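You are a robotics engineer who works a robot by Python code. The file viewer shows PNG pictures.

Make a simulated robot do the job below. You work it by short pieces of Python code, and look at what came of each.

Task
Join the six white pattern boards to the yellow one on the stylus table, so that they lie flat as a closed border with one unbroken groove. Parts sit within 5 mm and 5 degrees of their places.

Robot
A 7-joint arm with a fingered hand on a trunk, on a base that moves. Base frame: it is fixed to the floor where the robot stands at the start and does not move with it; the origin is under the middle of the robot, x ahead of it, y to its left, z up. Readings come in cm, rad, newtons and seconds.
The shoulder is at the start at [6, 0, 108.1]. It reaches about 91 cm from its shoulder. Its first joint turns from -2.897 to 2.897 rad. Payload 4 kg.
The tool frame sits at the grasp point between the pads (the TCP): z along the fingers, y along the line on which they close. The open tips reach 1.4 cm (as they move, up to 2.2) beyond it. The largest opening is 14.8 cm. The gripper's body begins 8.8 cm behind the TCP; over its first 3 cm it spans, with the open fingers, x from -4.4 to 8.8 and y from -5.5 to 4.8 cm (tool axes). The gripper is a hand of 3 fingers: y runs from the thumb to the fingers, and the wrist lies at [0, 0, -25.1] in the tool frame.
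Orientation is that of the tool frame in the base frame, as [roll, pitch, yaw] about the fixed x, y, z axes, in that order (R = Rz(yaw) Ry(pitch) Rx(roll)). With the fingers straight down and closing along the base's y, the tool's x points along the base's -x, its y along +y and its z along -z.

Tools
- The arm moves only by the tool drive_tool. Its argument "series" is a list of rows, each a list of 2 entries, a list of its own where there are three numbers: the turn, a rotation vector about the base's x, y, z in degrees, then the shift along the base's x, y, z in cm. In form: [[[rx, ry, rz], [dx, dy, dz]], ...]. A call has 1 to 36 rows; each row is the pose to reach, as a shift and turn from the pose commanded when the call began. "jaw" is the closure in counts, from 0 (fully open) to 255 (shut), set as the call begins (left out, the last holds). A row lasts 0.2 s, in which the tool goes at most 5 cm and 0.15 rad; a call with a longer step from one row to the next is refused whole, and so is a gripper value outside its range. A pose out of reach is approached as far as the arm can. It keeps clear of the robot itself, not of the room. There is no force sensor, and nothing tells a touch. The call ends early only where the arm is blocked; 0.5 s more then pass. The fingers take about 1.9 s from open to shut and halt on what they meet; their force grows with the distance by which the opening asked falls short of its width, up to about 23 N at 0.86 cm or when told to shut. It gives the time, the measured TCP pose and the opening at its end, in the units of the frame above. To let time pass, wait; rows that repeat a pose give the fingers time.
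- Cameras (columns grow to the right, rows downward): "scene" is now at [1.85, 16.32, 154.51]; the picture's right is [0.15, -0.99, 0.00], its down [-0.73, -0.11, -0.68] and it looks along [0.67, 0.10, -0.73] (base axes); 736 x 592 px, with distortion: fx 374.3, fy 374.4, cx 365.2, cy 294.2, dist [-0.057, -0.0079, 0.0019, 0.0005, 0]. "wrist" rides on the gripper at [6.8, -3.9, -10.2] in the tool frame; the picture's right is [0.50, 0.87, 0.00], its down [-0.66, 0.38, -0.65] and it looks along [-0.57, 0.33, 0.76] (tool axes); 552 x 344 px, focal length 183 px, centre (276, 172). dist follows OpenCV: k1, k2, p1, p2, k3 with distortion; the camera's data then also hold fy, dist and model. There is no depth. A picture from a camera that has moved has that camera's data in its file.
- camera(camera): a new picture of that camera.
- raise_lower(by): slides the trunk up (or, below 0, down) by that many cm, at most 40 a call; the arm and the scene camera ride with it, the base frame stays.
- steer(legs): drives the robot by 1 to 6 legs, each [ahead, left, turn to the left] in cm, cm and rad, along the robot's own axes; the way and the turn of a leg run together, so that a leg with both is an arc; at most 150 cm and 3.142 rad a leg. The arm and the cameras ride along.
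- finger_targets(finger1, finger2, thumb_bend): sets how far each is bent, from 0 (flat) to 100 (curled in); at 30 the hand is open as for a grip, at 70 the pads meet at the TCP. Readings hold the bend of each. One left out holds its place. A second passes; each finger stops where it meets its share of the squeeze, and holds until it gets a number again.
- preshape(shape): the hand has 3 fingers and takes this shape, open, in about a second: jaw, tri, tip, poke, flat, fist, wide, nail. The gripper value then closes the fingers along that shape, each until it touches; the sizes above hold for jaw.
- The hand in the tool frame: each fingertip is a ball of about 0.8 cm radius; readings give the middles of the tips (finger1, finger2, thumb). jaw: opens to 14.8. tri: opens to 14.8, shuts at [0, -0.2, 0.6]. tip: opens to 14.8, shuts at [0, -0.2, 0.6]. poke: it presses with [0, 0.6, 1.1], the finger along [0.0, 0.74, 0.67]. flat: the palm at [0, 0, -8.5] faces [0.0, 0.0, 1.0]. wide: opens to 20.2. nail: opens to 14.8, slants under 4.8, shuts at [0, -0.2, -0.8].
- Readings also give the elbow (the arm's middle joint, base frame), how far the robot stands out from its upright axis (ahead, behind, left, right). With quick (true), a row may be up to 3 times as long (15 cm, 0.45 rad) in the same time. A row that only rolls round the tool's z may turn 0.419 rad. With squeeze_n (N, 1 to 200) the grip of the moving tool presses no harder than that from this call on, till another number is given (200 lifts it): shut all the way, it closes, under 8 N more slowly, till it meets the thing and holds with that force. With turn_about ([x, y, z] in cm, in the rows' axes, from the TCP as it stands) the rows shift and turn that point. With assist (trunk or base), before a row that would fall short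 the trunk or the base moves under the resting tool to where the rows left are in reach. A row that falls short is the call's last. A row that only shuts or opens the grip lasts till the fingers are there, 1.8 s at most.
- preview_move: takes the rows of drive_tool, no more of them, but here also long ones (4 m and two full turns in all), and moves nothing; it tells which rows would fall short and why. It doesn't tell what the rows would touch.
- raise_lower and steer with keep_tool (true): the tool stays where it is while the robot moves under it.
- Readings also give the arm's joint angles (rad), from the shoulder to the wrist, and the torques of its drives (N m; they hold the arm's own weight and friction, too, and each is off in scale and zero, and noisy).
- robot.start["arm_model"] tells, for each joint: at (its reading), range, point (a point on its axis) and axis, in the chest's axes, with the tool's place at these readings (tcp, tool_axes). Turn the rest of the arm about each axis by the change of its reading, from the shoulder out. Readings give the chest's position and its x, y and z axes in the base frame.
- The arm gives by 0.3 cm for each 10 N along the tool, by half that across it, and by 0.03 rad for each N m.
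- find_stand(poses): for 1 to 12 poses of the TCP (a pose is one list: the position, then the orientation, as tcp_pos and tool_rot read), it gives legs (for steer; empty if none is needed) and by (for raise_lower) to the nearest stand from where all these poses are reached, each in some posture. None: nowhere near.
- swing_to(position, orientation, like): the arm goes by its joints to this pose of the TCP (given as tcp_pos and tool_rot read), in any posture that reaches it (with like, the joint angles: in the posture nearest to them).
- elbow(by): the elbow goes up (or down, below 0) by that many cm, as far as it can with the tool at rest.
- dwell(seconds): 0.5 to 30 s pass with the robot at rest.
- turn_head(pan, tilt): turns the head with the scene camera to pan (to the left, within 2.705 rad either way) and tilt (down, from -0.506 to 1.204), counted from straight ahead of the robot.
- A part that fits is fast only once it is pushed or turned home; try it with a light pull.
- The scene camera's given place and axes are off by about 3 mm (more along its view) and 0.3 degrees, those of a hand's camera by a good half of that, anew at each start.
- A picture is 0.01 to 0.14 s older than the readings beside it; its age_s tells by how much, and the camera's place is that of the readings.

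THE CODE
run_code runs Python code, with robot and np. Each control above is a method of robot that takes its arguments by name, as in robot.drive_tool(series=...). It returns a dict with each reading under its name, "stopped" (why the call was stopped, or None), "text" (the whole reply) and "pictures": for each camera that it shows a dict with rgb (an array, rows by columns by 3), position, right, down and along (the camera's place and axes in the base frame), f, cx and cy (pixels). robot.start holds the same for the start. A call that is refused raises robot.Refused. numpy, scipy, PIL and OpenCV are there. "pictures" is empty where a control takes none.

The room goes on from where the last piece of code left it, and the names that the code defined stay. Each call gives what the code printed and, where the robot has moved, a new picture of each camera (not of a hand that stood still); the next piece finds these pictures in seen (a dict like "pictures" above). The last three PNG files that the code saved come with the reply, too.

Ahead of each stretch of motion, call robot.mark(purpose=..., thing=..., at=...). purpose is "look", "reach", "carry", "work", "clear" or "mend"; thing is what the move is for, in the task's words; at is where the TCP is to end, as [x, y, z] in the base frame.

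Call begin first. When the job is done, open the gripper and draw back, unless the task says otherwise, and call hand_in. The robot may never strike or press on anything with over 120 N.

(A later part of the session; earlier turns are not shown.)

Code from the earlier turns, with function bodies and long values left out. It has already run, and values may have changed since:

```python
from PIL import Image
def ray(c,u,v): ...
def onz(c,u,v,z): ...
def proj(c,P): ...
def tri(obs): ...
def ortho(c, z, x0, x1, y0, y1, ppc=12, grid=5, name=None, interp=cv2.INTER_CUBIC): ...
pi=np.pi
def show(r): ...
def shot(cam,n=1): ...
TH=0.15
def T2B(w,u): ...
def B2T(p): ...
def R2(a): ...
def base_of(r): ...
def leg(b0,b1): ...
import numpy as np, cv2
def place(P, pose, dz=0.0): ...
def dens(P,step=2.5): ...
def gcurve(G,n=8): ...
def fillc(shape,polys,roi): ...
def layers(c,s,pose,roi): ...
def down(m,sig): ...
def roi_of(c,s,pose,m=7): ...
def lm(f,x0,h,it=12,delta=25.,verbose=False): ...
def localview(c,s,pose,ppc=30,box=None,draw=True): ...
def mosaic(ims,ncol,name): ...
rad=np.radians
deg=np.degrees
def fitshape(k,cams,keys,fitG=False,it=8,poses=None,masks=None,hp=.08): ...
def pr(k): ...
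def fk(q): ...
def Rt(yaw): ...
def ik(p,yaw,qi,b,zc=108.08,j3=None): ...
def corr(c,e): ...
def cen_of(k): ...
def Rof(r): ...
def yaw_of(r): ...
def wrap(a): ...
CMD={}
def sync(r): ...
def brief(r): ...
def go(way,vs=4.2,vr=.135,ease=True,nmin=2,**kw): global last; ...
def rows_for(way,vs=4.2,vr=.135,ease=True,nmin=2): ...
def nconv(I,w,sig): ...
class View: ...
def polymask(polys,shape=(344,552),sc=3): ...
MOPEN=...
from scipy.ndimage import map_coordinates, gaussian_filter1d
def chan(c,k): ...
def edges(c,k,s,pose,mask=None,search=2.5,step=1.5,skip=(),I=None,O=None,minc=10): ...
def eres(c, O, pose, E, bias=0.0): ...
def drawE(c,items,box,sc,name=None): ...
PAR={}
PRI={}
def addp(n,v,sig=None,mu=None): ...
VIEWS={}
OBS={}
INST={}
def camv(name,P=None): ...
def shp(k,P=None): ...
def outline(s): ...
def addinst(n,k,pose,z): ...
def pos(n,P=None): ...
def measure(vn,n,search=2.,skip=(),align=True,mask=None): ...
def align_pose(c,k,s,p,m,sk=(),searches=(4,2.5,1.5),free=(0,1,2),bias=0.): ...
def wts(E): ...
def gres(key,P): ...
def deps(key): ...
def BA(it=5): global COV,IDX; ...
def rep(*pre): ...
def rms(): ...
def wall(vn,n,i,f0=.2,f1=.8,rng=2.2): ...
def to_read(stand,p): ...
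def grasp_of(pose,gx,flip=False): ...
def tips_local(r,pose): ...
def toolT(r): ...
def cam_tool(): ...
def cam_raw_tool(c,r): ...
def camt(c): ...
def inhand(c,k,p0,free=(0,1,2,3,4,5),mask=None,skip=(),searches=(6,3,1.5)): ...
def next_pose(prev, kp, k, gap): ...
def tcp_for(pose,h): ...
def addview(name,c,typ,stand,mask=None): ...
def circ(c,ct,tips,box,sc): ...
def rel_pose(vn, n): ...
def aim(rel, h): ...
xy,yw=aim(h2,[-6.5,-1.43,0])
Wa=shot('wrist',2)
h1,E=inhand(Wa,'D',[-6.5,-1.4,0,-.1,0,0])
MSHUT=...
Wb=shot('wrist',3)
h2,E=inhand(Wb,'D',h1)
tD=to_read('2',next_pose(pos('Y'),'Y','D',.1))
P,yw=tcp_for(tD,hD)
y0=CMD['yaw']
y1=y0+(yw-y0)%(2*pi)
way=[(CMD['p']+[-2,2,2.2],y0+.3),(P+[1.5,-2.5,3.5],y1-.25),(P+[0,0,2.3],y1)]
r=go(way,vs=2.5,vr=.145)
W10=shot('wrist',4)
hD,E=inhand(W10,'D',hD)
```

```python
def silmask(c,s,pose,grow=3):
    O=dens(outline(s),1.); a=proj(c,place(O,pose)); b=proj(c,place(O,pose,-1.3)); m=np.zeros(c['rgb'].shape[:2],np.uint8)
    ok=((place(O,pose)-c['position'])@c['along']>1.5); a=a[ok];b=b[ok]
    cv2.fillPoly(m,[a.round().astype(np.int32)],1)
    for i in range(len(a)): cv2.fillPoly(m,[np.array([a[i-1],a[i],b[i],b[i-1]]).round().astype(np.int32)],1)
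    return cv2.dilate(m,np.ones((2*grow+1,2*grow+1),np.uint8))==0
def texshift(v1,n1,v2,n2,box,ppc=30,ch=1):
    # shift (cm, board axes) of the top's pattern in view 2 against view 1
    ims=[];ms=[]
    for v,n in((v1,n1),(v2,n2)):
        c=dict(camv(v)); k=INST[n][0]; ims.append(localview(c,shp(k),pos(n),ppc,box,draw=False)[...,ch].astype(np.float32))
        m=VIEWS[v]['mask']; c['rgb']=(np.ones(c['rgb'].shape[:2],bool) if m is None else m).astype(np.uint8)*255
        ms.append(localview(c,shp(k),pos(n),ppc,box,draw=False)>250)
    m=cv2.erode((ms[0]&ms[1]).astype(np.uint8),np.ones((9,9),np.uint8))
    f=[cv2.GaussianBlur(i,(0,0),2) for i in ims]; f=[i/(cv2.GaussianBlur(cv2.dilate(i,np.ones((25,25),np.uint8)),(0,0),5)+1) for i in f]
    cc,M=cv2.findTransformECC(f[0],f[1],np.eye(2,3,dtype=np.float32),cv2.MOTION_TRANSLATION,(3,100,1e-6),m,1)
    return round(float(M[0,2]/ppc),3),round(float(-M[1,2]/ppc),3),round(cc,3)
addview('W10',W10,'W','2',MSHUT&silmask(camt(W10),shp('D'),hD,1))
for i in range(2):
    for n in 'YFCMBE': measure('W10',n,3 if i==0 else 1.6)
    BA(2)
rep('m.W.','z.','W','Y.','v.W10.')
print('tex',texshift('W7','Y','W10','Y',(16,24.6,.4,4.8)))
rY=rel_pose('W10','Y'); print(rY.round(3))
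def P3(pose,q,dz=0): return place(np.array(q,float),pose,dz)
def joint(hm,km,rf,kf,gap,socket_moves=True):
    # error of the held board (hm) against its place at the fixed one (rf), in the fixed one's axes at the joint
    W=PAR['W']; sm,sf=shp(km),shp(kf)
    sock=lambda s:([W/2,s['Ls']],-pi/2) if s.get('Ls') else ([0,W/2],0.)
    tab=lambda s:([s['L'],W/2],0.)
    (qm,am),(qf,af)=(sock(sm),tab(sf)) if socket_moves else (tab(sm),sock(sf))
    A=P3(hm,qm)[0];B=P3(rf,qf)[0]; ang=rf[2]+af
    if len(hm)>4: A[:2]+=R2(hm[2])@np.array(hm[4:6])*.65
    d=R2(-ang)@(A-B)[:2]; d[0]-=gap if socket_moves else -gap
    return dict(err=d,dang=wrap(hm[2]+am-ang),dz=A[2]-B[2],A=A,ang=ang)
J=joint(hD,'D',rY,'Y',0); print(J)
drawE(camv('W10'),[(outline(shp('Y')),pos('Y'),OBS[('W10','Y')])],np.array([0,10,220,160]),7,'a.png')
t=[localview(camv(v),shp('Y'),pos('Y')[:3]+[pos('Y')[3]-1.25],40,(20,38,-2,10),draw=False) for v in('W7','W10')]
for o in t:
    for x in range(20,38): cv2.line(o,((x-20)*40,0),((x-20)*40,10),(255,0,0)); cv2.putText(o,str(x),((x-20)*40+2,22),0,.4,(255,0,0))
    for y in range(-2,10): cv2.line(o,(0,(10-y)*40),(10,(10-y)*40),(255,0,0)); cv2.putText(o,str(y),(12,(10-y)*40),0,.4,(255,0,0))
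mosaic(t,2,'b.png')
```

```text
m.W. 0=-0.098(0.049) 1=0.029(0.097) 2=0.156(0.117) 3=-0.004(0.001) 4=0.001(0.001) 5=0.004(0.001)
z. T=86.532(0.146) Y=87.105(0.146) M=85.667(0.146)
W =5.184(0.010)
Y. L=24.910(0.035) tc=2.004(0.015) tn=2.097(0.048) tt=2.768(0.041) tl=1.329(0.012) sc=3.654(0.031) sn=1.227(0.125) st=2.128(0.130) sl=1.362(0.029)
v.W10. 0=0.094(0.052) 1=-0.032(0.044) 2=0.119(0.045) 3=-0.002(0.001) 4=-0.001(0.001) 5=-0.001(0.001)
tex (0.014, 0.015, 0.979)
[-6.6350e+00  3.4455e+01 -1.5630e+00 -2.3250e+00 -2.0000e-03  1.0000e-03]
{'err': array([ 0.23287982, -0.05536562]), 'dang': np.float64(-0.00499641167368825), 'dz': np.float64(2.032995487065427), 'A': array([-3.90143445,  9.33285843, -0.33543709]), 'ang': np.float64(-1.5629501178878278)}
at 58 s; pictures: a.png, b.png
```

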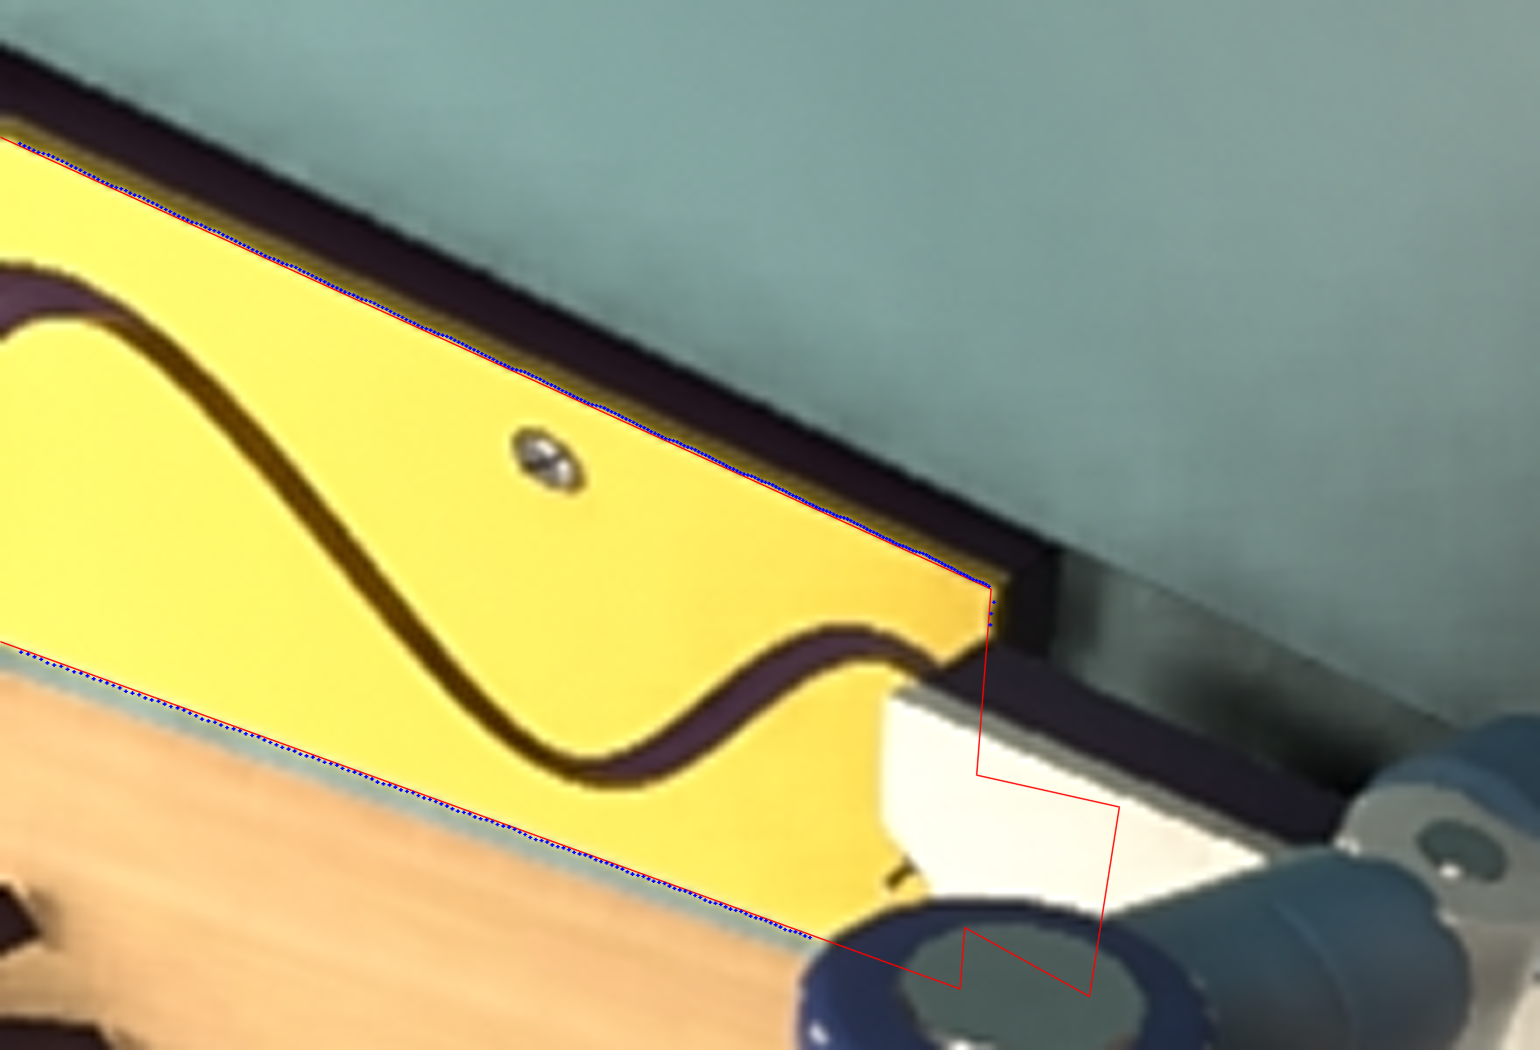

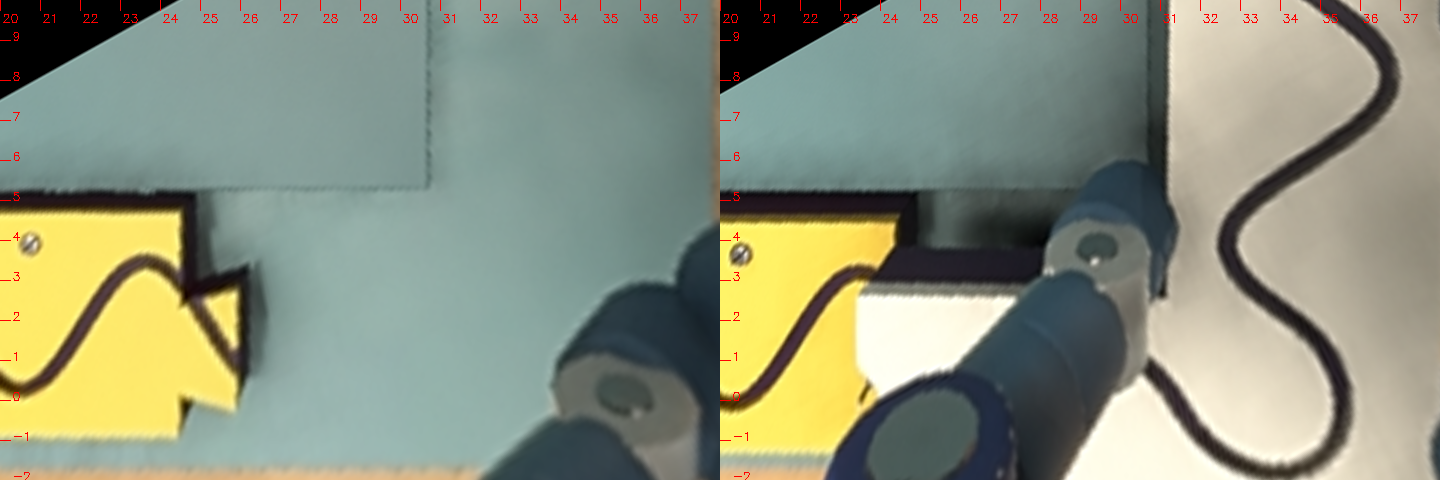

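```python
def corr_move(J,dz):
    # command that cancels the joint error; rotation about the joint
    a=-J['dang']; A=J['A'][:2]; t=-R2(J['ang'])@J['err']+A-R2(a)@A
    return np.r_[CMD['p'][:2]+R2(CMD['yaw'])@t,CMD['p'][2]+dz],CMD['yaw']+a
NV=[10]
def look(km,h,insts,stand,mask=None,skip={},first=2.5):
    NV[0]+=1; vn='W%d'%NV[0]; c=shot('wrist',4); mask=MSHUT if mask is None else mask
    if km:
        h,E=inhand(c,km,h,mask=mask,skip=skip.get('held',()),searches=(3,2,1.5)); mask=mask&silmask(camt(c),shp(km),h,1)
    addview(vn,c,'W',stand,mask)
    for i in range(2):
        for n in insts: measure(vn,n,first if i==0 else 1.5,skip=skip.get(n,()))
        BA(2)
    print(vn,' '.join('%s:%d,%.2f'%(k[1],len(OBS[k]),np.median(np.abs(gres(k,PAR)))*1.48) for k in OBS if k[0]==vn))
    return vn,h
def showview(vn,km=None,h=None,box=(0,0,552,344),sc=3,name='a.png'):
    box=np.array(box); c=camv(vn)
    o=drawE(c,[(outline(shp(INST[n][0])),pos(n),OBS[(v,n)]) for v,n in OBS if v==vn],box,sc)
    if km:
        P=proj(camt(c),place(outline(shp(km)),h)); cv2.polylines(o,[np.round(((P-box[:2]+.5)*sc-.5)*16).astype(np.int32)],True,(0,200,0),1,cv2.LINE_AA,4)
    Image.fromarray(o).save(name)
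def pj(J): print('err',J['err'].round(3),'dang %.4f dz %.2f'%(J['dang'],J['dz']))
J=joint(hD,'D',rY,'Y',.05)
r=go([corr_move(J,1.5-J['dz'])],vs=.3)
vn,hD=look('D',hD,'YFCMBE','2')
print('tex',texshift('W7','Y',vn,'Y',(16,24.6,.4,4.8)))
rY=rel_pose(vn,'Y');J=joint(hD,'D',rY,'Y',.05);pj(J)
showview(vn,'D',hD,(0,10,220,160),7)
```

```text
2 rows; cmd [72.68 18.64 89.05] -2.99
stopped None tcp [72.68, 18.67, 89.0] [3.137, -0.002, -2.992] open 5.91 
 q [-0.728, 1.056, 0.087, 0.853, -0.077, 1.234, -0.77] tq [0.52, -22.16, 1.36, -4.97, 0.09, 0.04, 0.0] 
 tips [[3.87, 2.27, 0.59], [-3.9, 2.28, 0.78], [-0.01, -4.04, 0.74]] bend [50.0, 50.0, 54.0] chest [28.58, -32.18, 108.12] elbow [53.99, -6.99, 121.47]
inhand D [-6.462e+00 -1.766e+00  3.000e-03 -2.350e-01  2.100e-02 -7.000e-03] {0: (48, -0.08), 1: (19, -0.03), 2: (18, 0.05), 3: (27, 0.12), 5: (18, -0.09), 6: (37, -0.0), 7: (31, -0.02), 8: (13, -0.08), 13: (60, 0.03)}
W11 Y:412,0.10 F:13,0.10 C:108,0.18 M:105,0.12 B:109,0.20 E:55,0.14
tex (0.014, 0.007, 0.993)
err [-0.02  -0.018] dang 0.0016 dz 1.65
at 59 s; pictures: scene, wrist, a.png
```

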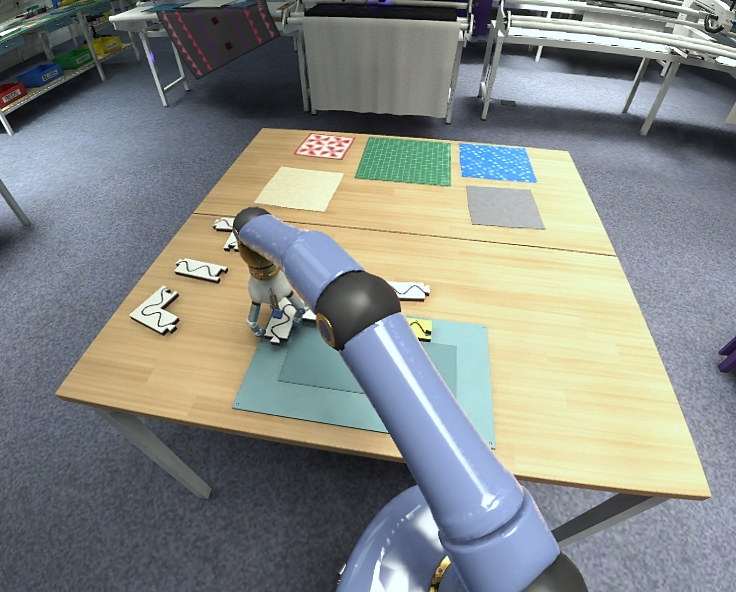

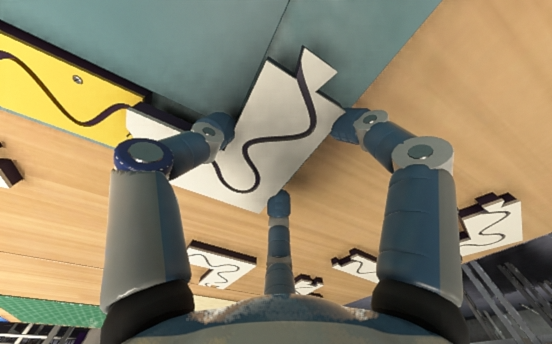

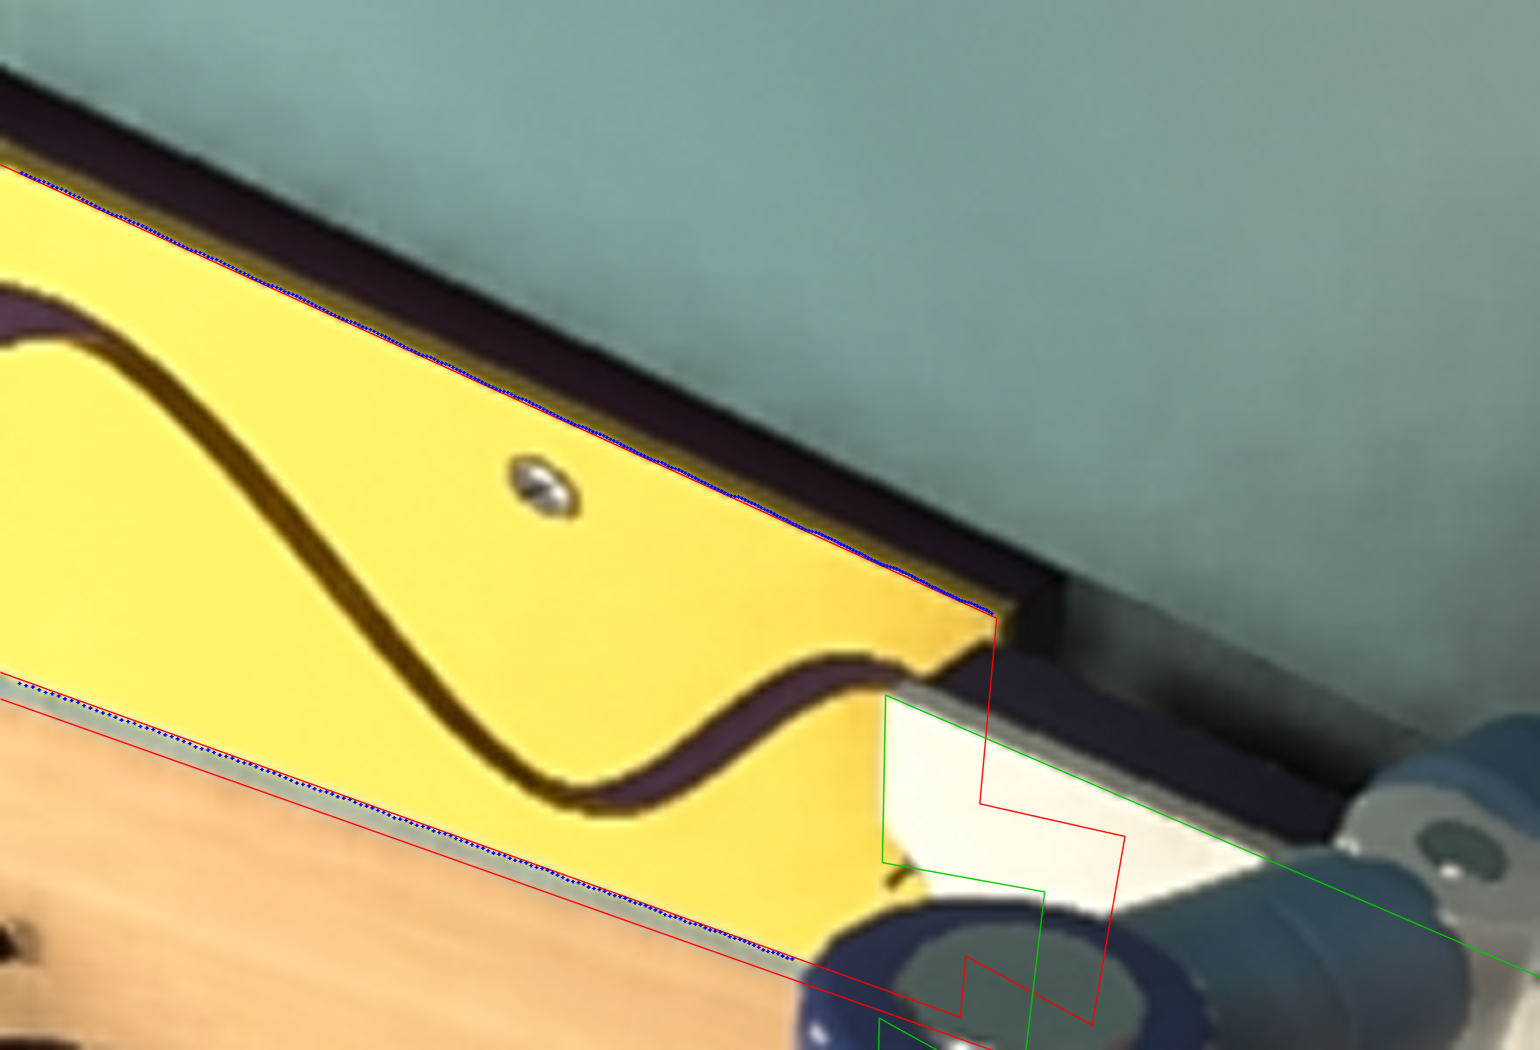

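```python
J['dang']=0
r=go([corr_move(J,-.85)],vs=.3,ease=False)
vn,hD2=look('D',hD,'YFCMBE','2')
rY=rel_pose(vn,'Y');J=joint(hD2,'D',rY,'Y',.05);pj(J)
showview(vn,'D',hD2,(0,10,360,230),4)
```

```text
3 rows; cmd [72.66 18.65 88.2 ] -2.99
stopped None tcp [72.62, 18.75, 88.21] [3.139, -0.002, -2.99] open 5.89 
 q [-0.73, 1.07, 0.087, 0.855, -0.079, 1.218, -0.768] tq [0.83, -22.44, 1.54, -4.54, 0.11, 0.06, 0.02] 
 tips [[3.87, 2.27, 0.59], [-3.9, 2.28, 0.78], [-0.01, -4.04, 0.74]] bend [50.0, 50.0, 54.0] chest [28.58, -32.17, 108.12] elbow [54.19, -7.19, 120.64]
inhand D [-6.474e+00 -1.771e+00  5.000e-03 -2.360e-01  1.900e-02 -5.000e-03] {0: (48, -0.04), 1: (19, -0.08), 2: (18, 0.04), 3: (27, 0.13), 5: (18, -0.1), 6: (37, 0.0), 7: (31, -0.0), 8: (14, -0.15), 13: (60, 0.04)}
W12 Y:150,0.11 C:118,0.14 M:107,0.12 B:101,0.17 E:52,0.16
err [ 0.13  -0.036] dang 0.0046 dz 0.69
at 60 s; pictures: scene, wrist, a.png
```

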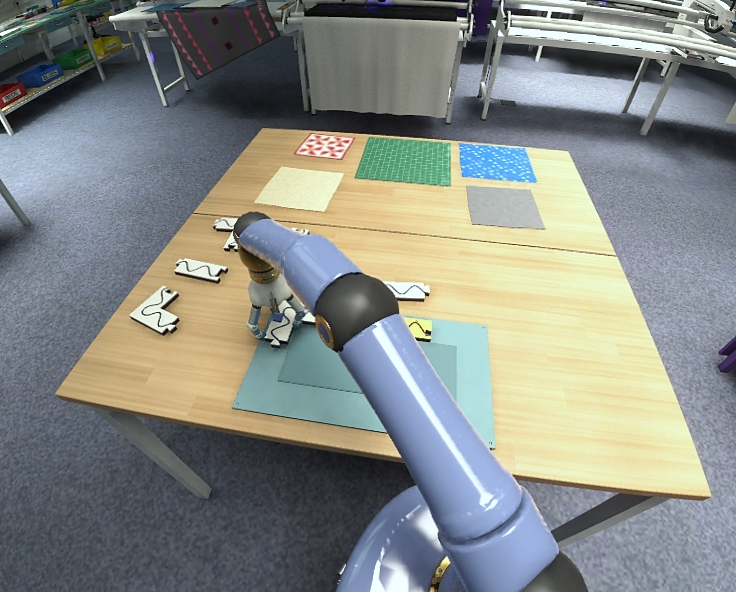

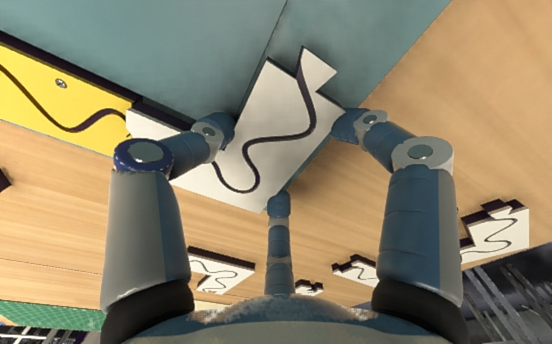

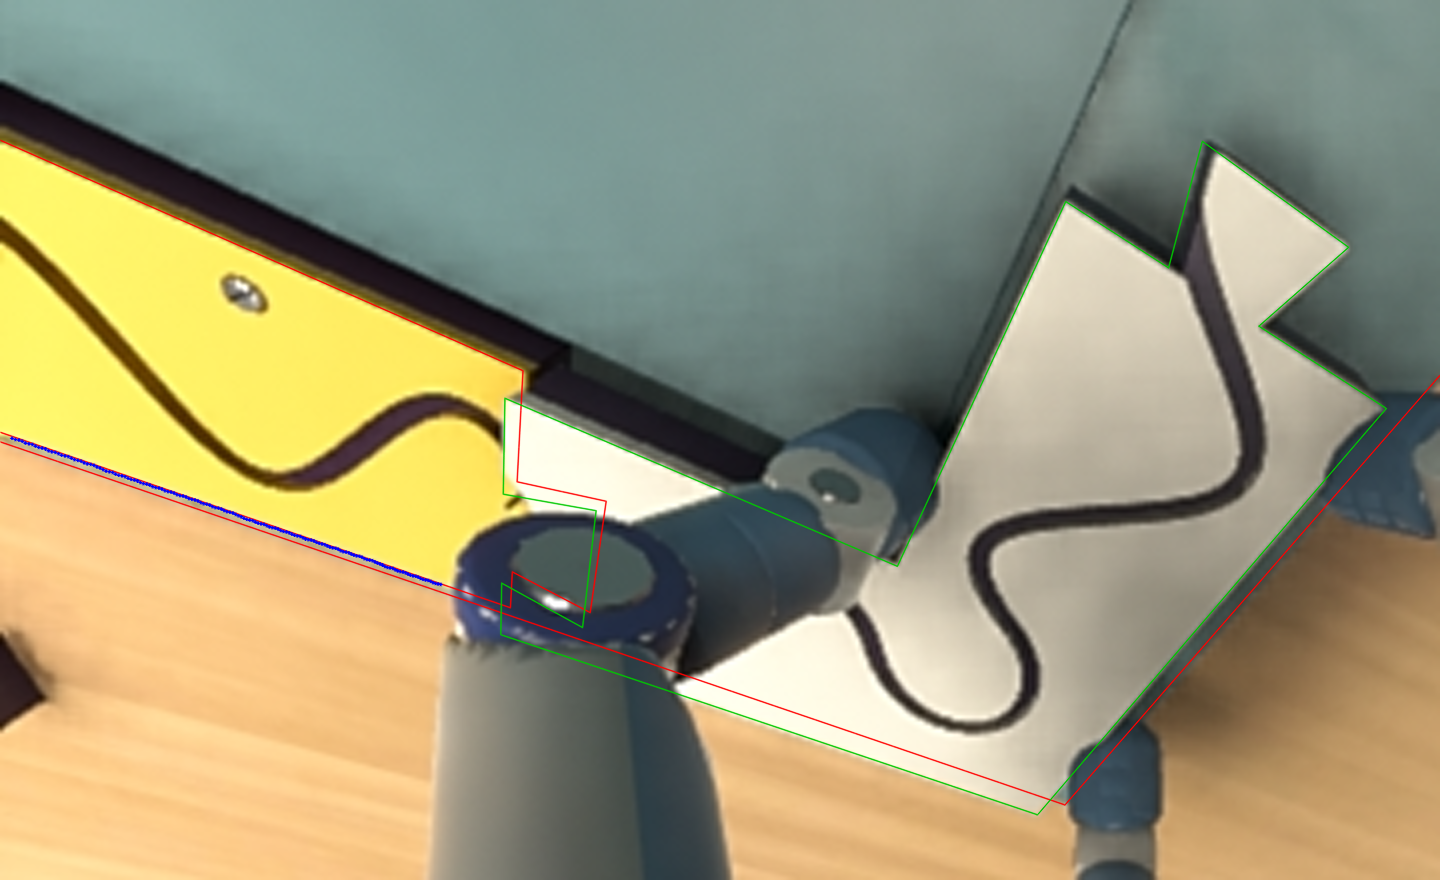

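```python
_edges=edges
def edges(c,k,s,pose,mask=None,search=2.5,step=1.5,skip=(),I=None,O=None,minc=10):
    I=chan(c,k) if I is None else I; O=outline(s) if O is None else O; out=[]
    ts=np.arange(-search-1.5,search+1.51,.1); H,Wd=I.shape
    for i in range(len(O)):
        if i in skip: continue
        a,b=O[i],O[(i+1)%len(O)]; ff=np.linspace(0,1,400); Pf=place(a+(b-a)*ff[:,None],pose)
        V=Pf-c['position']; dep=V@c['along']; uv=proj(c,Pf)
        ok=(dep>.45*np.linalg.norm(V,axis=1))&(uv[:,0]>0)&(uv[:,0]<Wd)&(uv[:,1]>0)&(uv[:,1]<H)
        if ok.sum()<3: continue
        ff=ff[ok];uv=uv[ok]; sl=np.r_[0,np.cumsum(np.linalg.norm(np.diff(uv,axis=0),axis=1))]; Lp=sl[-1]
        if Lp<5: continue
        f=np.interp(np.linspace(2,Lp-2,max(2,int((Lp-4)/step)+1)),sl,ff); Q=a+(b-a)*f[:,None]
        p=proj(c,place(Q,pose)); t=proj(c,place(Q+(b-a)*.001,pose))-p; t/=np.linalg.norm(t,axis=1)[:,None]
        d=(b-a)/np.linalg.norm(b-a); o=proj(c,place(Q+np.array([d[1],-d[0]])*.01,pose))-p
        n=t[:,::-1]*[-1,1]; n*=np.sign((n*o).sum(1))[:,None]
        for j in range(len(f)):
            xy=p[j]+ts[:,None]*n[j]
            if xy[:,0].min()<1 or xy[:,1].min()<1 or xy[:,0].max()>Wd-2 or xy[:,1].max()>H-2: continue
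            if mask is not None and not mask[xy[:,1].round().astype(int),xy[:,0].round().astype(int)].all(): continue
            pr_=np.mean([map_coordinates(I,[xy[:,1]+e*t[j,1],xy[:,0]+e*t[j,0]],order=1) for e in(-.6,0,.6)],0)
            g=-gaussian_filter1d(pr_,5,order=1,mode='nearest')*10
            w=g*np.exp(-.5*(ts/search)**2); w[:15]=0; w[-15:]=0; m=int(w.argmax())
            if m<=15 or m>=len(ts)-16: continue
            while 1<m<len(ts)-2 and g[m+1]>g[m]: m+=1
            while 1<m<len(ts)-2 and g[m-1]>g[m]: m-=1
            if g[m]<minc or m<=1 or m>=len(ts)-2: continue
            dd=.5*(g[m-1]-g[m+1])/(g[m-1]-2*g[m]+g[m+1]-1e-9)
            out.append([i,f[j],*(p[j]+(ts[m]+.1*dd)*n[j]),*n[j],g[m]])
    return np.array(out).reshape(-1,7)
measure('W12','Y',1.5);BA(2);rY=rel_pose('W12','Y');J=joint(hD2,'D',rY,'Y',.05);pj(J)
J['err']=J['err']*.6; J['dang']*=.6
p_,y_=corr_move(J,0); p_[2]=87.2
r=go([(p_,y_)],vs=.35,ease=False)
vn,hD2=look('D',hD2,'YCMBE','2'); J=joint(hD2,'D',rel_pose(vn,'Y'),'Y',.05);pj(J)
robot.mark(purpose='clear',thing='white corner board at the yellow board',at=(p_+[0,0,8]).tolist())
r=robot.finger_targets(finger1=43,finger2=43,thumb_bend=48); brief(r); last=r
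MREL=MOPEN&MSHUT
vn,hD3=look('D',hD2,'YCMBE','2',mask=MREL); J=joint(hD3,'D',rel_pose(vn,'Y'),'Y',.05);pj(J)
showview(vn,'D',hD3,(0,10,360,230),4)
```

```text
err [ 0.13  -0.018] dang 0.0042 dz 0.70
3 rows; cmd [72.69 18.59 87.2 ] -2.992
stopped None tcp [72.71, 18.67, 87.38] [-3.139, -0.003, -2.991] open 5.98 
 q [-0.73, 1.08, 0.086, 0.86, -0.082, 1.206, -0.768] tq [-0.21, -19.8, 1.53, -4.04, 0.26, -0.37, 0.05] 
 tips [[3.92, 2.35, 0.61], [-3.9, 2.4, 0.64], [-0.09, -3.91, 0.75]] bend [49.0, 50.0, 54.0] chest [28.56, -32.2, 108.12] elbow [54.3, -6.66, 120.68]
inhand D [-6.486e+00 -1.803e+00  2.000e-03 -2.070e-01  1.500e-02 -8.000e-03] {0: (47, -0.05), 1: (19, -0.05), 2: (18, 0.07), 3: (27, 0.13), 5: (18, -0.05), 6: (43, 0.02), 7: (33, -0.02), 8: (14, -0.12), 13: (56, 0.04)}
W13 Y:164,0.15 C:136,0.19 M:80,0.10 B:100,0.15 E:50,0.11
err [-0.02  -0.018] dang 0.0001 dz 0.02
stopped None tcp [72.65, 18.33, 87.3] [-3.137, -0.003, -2.991] open 8.1 
 q [-0.73, 1.08, 0.086, 0.864, -0.082, 1.204, -0.768] tq [-0.76, -19.37, 1.46, -3.93, 0.34, -0.2, 0.06] 
 tips [[4.96, 3.0, 0.57], [-4.9, 3.08, 0.64], [-0.04, -5.26, 0.59]] bend [43.0, 43.0, 44.0] chest [28.56, -32.22, 108.12] elbow [54.42, -6.92, 120.65]
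inhand D [-6.441e+00 -2.056e+00  3.000e-03 -1.570e-01  2.000e-03 -3.000e-03] {0: (45, -0.03), 1: (17, -0.06), 2: (18, 0.01), 3: (25, 0.1), 5: (18, -0.05), 6: (46, -0.0), 7: (10, -0.03), 8: (10, -0.09), 13: (57, 0.01)}
W14 Y:141,0.10 C:127,0.19 M:81,0.11 B:100,0.17 E:48,0.14
err [ 0.078 -0.004] dang 0.0006 dz -0.00
at 62 s; pictures: scene, wrist, a.png
```

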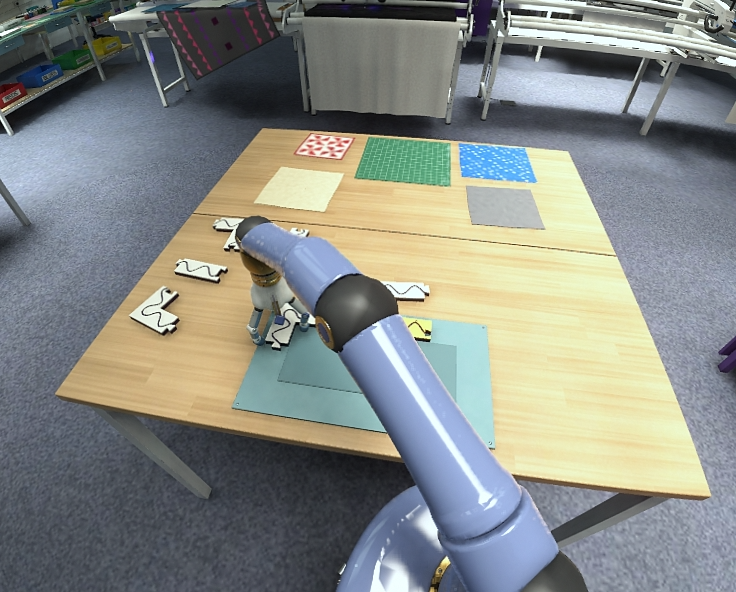

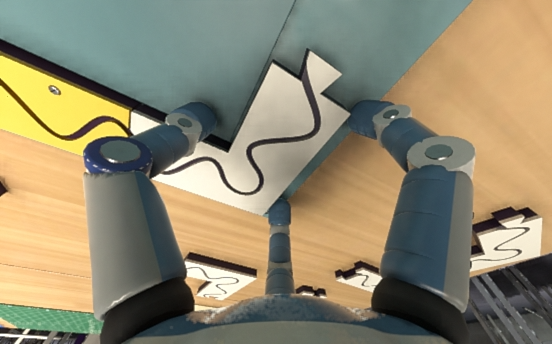

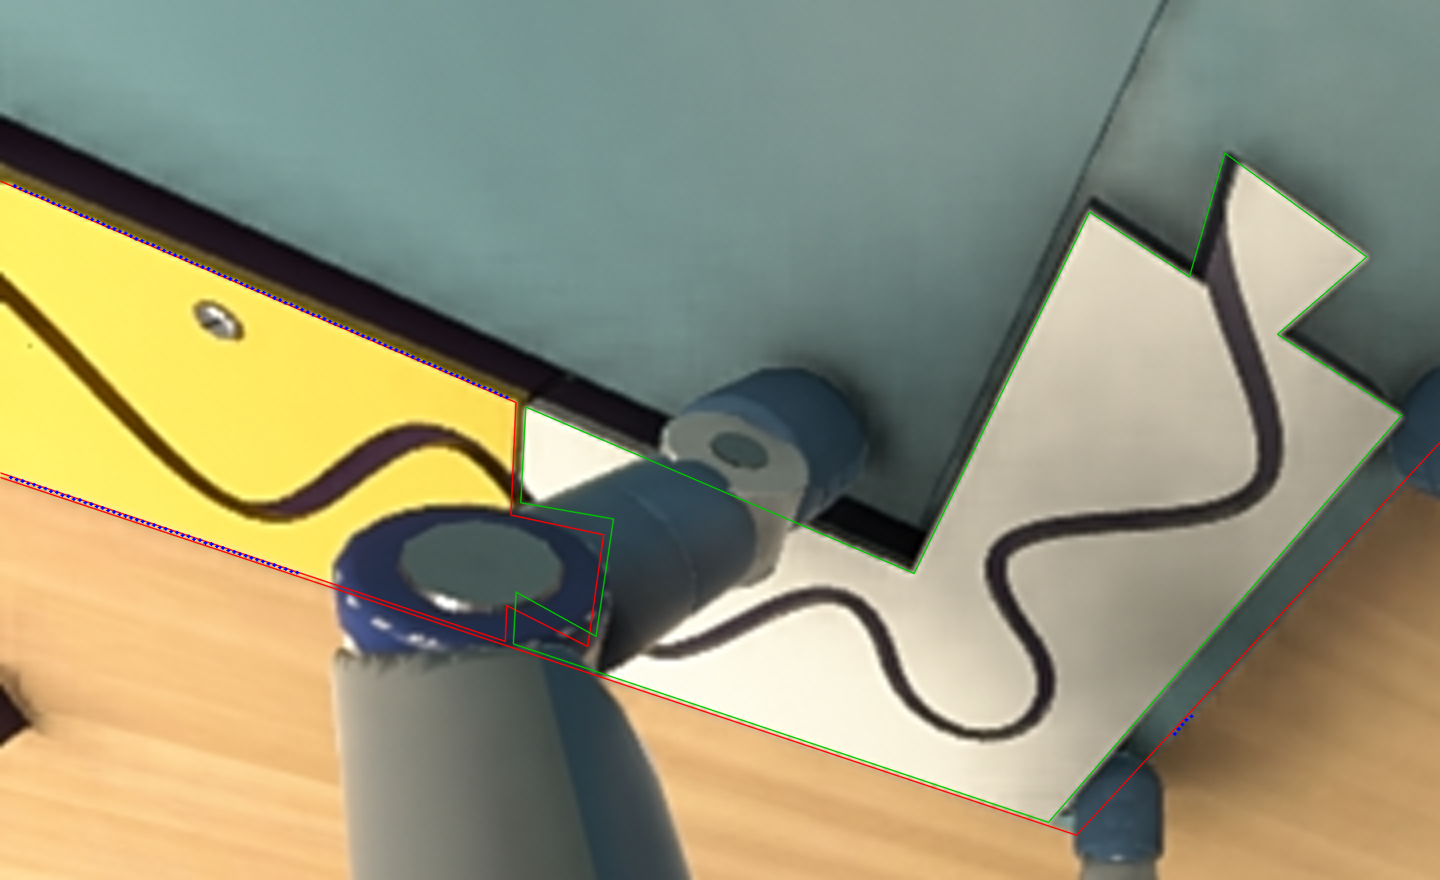

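```python
y0=CMD['yaw']
b=base_of(last)
Pr=np.r_[b[:2]+R2(b[2])@[48,14],101]
robot.mark(purpose='clear',thing='white corner board at the yellow board',at=Pr.tolist())
r=go([(CMD['p']+[0,0,2.5],y0),(CMD['p']+[0,0,8],y0)],vs=1.6)
addinst('D3','D',next_pose(pos('Y'),'Y','D',.13),'z.Y')
vn,_=look(None,None,['Y','D3','F','C','M','B','E','A'],'2',mask=MREL,skip={'D3':(8,9,10,11,12),'Y':(1,2,3,4,5)})
showview(vn)
robot.mark(purpose='look',thing='floor beside the stylus table',at=CMD['p'].tolist())
r=robot.turn_head(pan=1.25,tilt=.85); SL=r['pictures']['scene'] if 'scene' in r['pictures'] else shot('scene')
_=ortho(SL,0,-80,160,-20,220,4,grid=20,name='b.png')
for v,pts in(('S2',[(144,410),(254,217),(306,130),(736,490)]),):
    print([B2T(onz(camv(v),*p,85.2)).round(1) for p in pts])
```

```text
7 rows; cmd [72.69 18.59 95.2 ] -2.992
stopped None tcp [72.62, 18.82, 95.16] [3.138, -0.003, -2.992] open 7.69 
 q [-0.73, 1.011, 0.096, 0.756, -0.079, 1.377, -0.771] tq [0.4, -20.5, 1.32, -4.63, 0.03, 0.14, -0.02] 
 tips [[5.02, 2.94, 0.58], [-4.99, 2.89, 0.67], [-0.01, -4.9, 0.54]] bend [43.0, 43.0, 48.0] chest [28.57, -32.19, 108.11] elbow [53.57, -7.4, 122.9]
W15 Y:213,0.22 D3:229,0.08 F:115,0.13 C:16,0.09 M:235,0.43 B:117,0.15 E:73,0.14 A:45,0.17
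[array([50. , 49.9]), array([115.1,  50.4]), array([179.5,  51. ]), array([ 50.4, -63.8])]
at 66 s; pictures: scene, wrist, a.png, b.png
```

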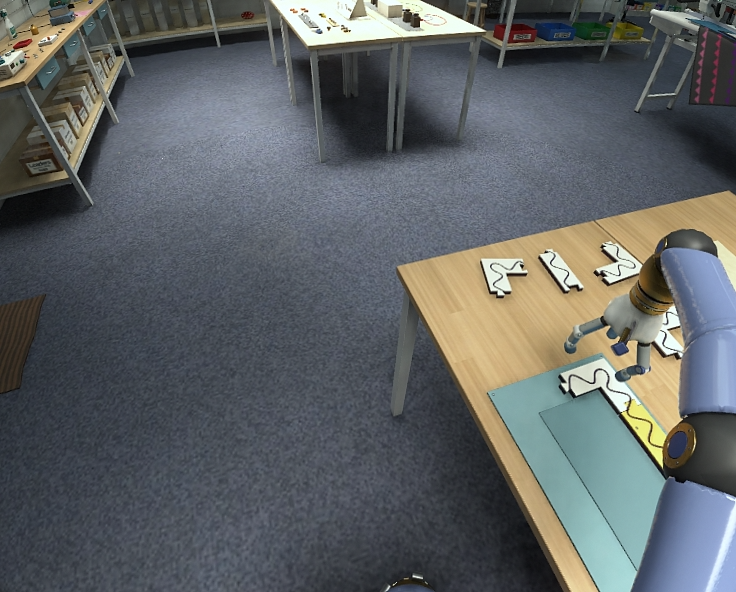

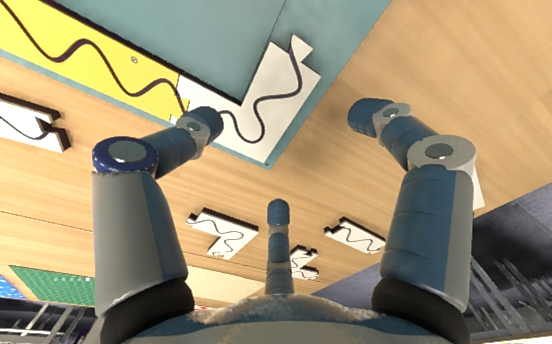

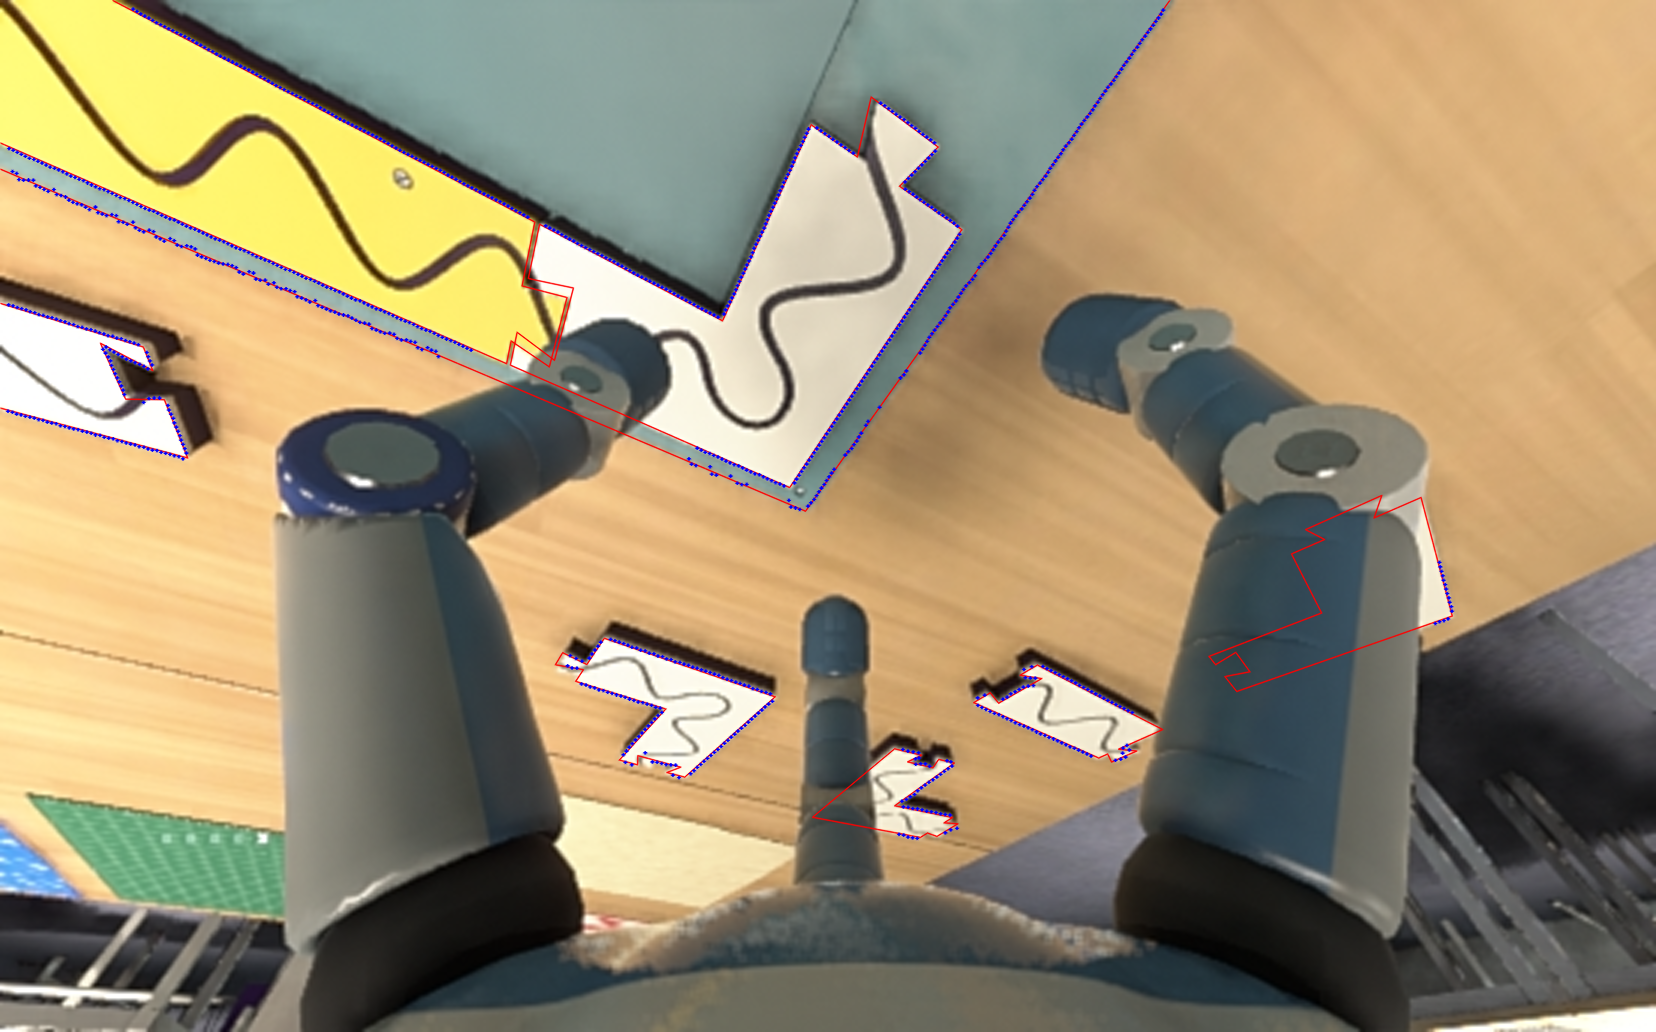

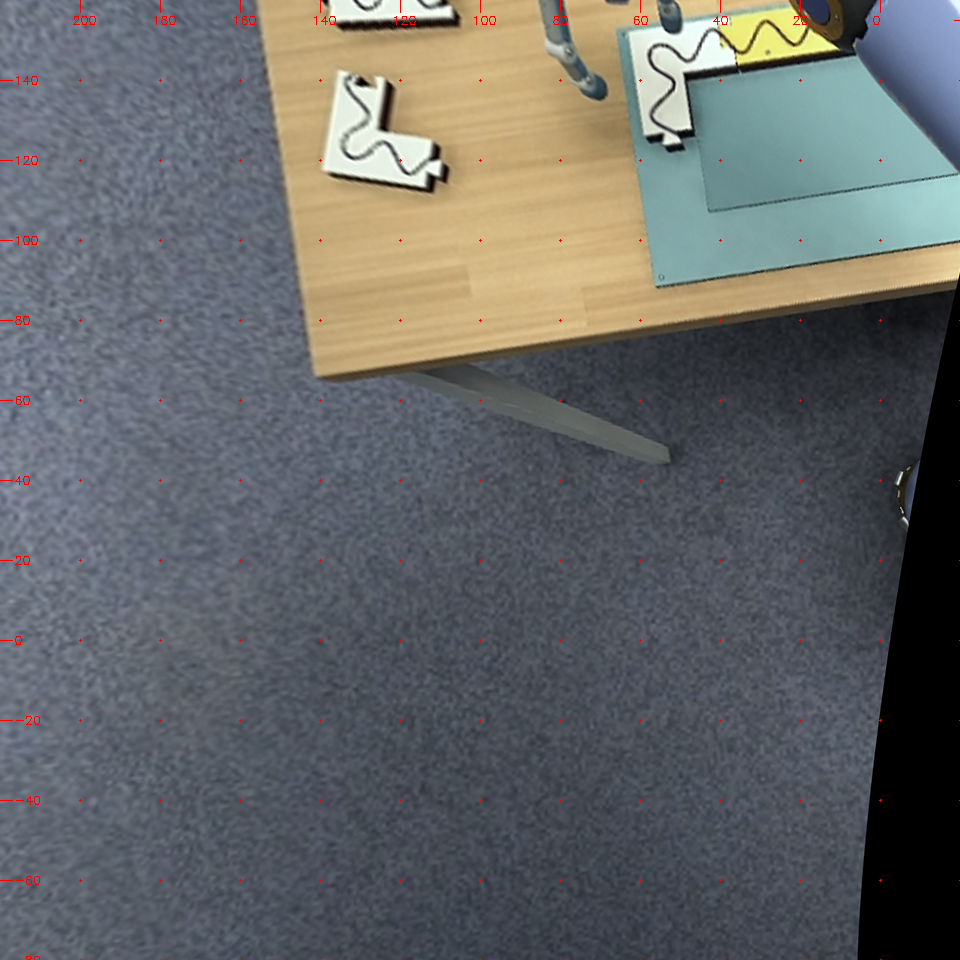

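```python
addview('SL',SL,'S','2')
def stands(lst):
    b=base_of(last); L=[]
    for w,u,h in lst:
        n=np.r_[T2B(w,u),TH+rad(h)]; L.append(leg(b,n)); b=n
    return L
L=stands([(15,49,0),(38,84,-70),(66,83,-70),(78,75,-70)]); print(np.round(L,2))
def grasp_s(pose,gy):  # grip across the socket leg: TCP and yaw
    return place(np.array([1.43,gy]),pose)[0][:2],pose[2]-pi/2
gA,yA=grasp_s(pos('A'),7.2); print(gA,B2T(gA),yA)
robot.mark(purpose='reach',thing='white corner board for the near left corner',at=[*gA,86.6])
last=robot.steer(legs=L); brief(last); print(last['text']); b=base_of(last); print(B2T(b),deg(b[2]-TH))
r=robot.turn_head(pan=-.3,tilt=.95); last=r
S8=shot('scene',4)
```

```text
[[-8.23 85.12 -0.  ]
 [-1.31 44.58 -1.22]
 [10.52 25.97  0.  ]
 [11.62  8.54  0.  ]]
[100.12834582  44.33938196] [105.63000686  28.87850549] 0.20988837909887526
stopped None tcp [127.53, 62.66, 95.27] [3.14, -0.002, 2.084] open 7.69 
 q [-0.73, 1.011, 0.096, 0.754, -0.079, 1.379, -0.771] tq [0.36, -20.72, 1.09, -4.2, 0.02, -0.08, 0.04] 
 tips [[5.02, 2.94, 0.58], [-4.99, 2.89, 0.67], [-0.01, -4.9, 0.54]] bend [43.0, 43.0, 48.0] chest [64.15, 85.79, 108.1] elbow [96.0, 71.1, 122.99]
clock: 78.0
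tcp_pos: [127.53, 62.66, 95.27]
tool_rot: [3.14, -0.002, 2.084]
opening: 7.69
shape: fingers
bend: [43.0, 43.0, 48.0]
fingertips: [[5.02, 2.94, 0.58], [-4.99, 2.89, 0.67], [-0.01, -4.9, 0.54]]
joint angles: [-0.73, 1.011, 0.096, 0.754, -0.079, 1.379, -0.771]
joint torques: [0.36, -20.72, 1.09, -4.2, 0.02, -0.08, 0.04]
elbow: [96.0, 71.1, 122.99]
trunk travel left (down, up): [-51.6, 7.4]
robot x, y, heading: [64.48, 85.47, -1.053]
stands out: [58.7, 34.6, 48.9, 32.3]
chest position: [64.15, 85.79, 108.1]
chest axes: [[0.495, -0.8689, 0.0006], [0.8689, 0.495, 0.0003], [-0.0005, 0.0004, 1.0]]
head pan, tilt: [1.25, 0.852]
cut short: leg 2
[76.24996203 75.24021458] -68.92481585996605
at 80 s; pictures: scene, wrist
```

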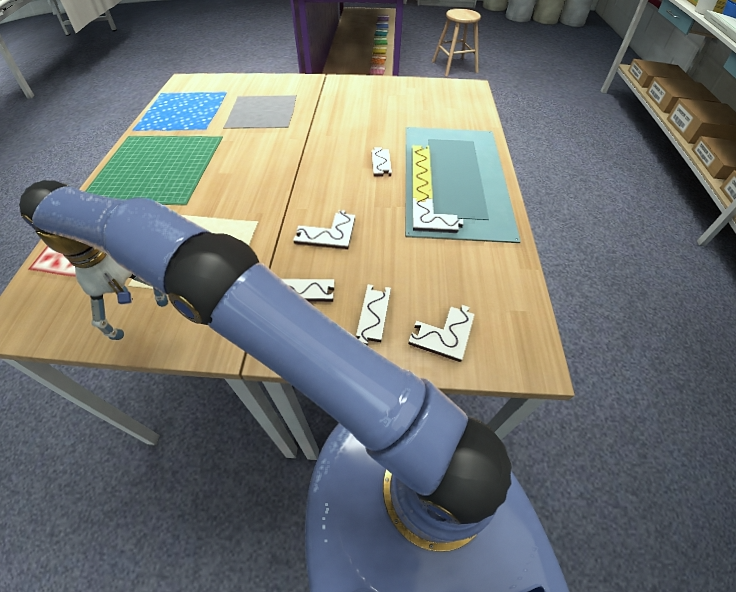

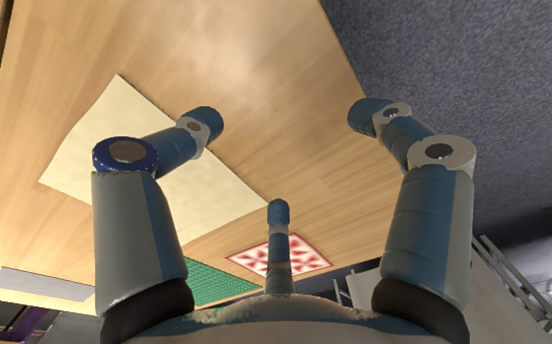

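```python
def pm1(polys): return polymask(polys,(592,736),1)
addview('S8',S8,'S','3',pm1([[(15,175),(70,175),(160,200),(260,235),(290,290),(385,360),(520,420),(570,592),(300,592),(330,425),(160,300),(130,345),(80,335),(15,230)]]))
for i in range(3): PRI['s.3.%d'%i]=(0,.5 if i<2 else .006)
for n in ['C','B','F','D3']:
    p,E=align_pose(camv('S8'),INST[n][0],shp(INST[n][0]),pos(n),VIEWS['S8']['mask'],(4,),searches=(4,2.5,1.5),bias=PAR['b.S']); print(n,(p-pos(n)).round(3))
JS={'D3':(8,9,10,11,12),'Y':(1,2,3,4,5)}
for i in range(2):
    for n in ['A','B','C','E','F','Y','D3','M']: measure('S8',n,2 if i==0 else 1.5,skip=JS.get(n,()))
    BA(2)
rep('s.3.','m.S.','m.W.','z.','W','A.','p.A.')
showview('S8',box=(250,110,560,380),sc=4)
sync(last); pA=to_read('3',pos('A')); gA,yA=grasp_s(pA,7.2)
y0=CMD['yaw']; y1=y0+wrap(yA-y0); print(y0,y1)
way=[([gA[0]+2,gA[1]+1,94],y1+.2),([*gA,90.5],y1)]
print(robot.preview_move(series=rows_for(way))['text'])
```

```text
C [-0.063 -0.033 -0.001  0.   ]
B [-0.073  0.027  0.     0.   ]
F [-0.116 -0.012 -0.003  0.   ]
D3 [-0.145 -0.012  0.006  0.   ]
s.3. 0=0.032(0.175) 1=0.073(0.138) 2=0.001(0.001)
m.S. 0=0.293(0.094) 1=-0.301(0.112) 2=0.145(0.146) 3=-0.001(0.001) 4=0.000(0.001) 5=-0.000(0.001)
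m.W. 0=-0.110(0.045) 1=0.027(0.095) 2=0.177(0.114) 3=-0.005(0.000) 4=0.001(0.001) 5=0.003(0.001)
z. T=86.584(0.143) Y=87.152(0.143) M=85.739(0.143)
W =5.185(0.008)
A. L=11.063(0.213) Ls=13.832(0.042) tc=2.544(0.300) tn=2.672(0.300) tt=3.319(0.300) tl=1.256(0.213) sc=3.098(0.040) sn=1.651(0.150) st=2.555(0.167) sl=1.349(0.033)
p.A. 0=107.506(0.105) 1=44.461(0.112) 2=1.780(0.004)
2.0839999999999996 0.20868537647640317
every row is in reach
fingertips at the last pose, as now bent (base frame): [[105.6, 42.6, 89.9], [95.9, 40.5, 89.9], [99.1, 49.2, 89.9]]
at 80 s; pictures: scene, wrist, a.png
```

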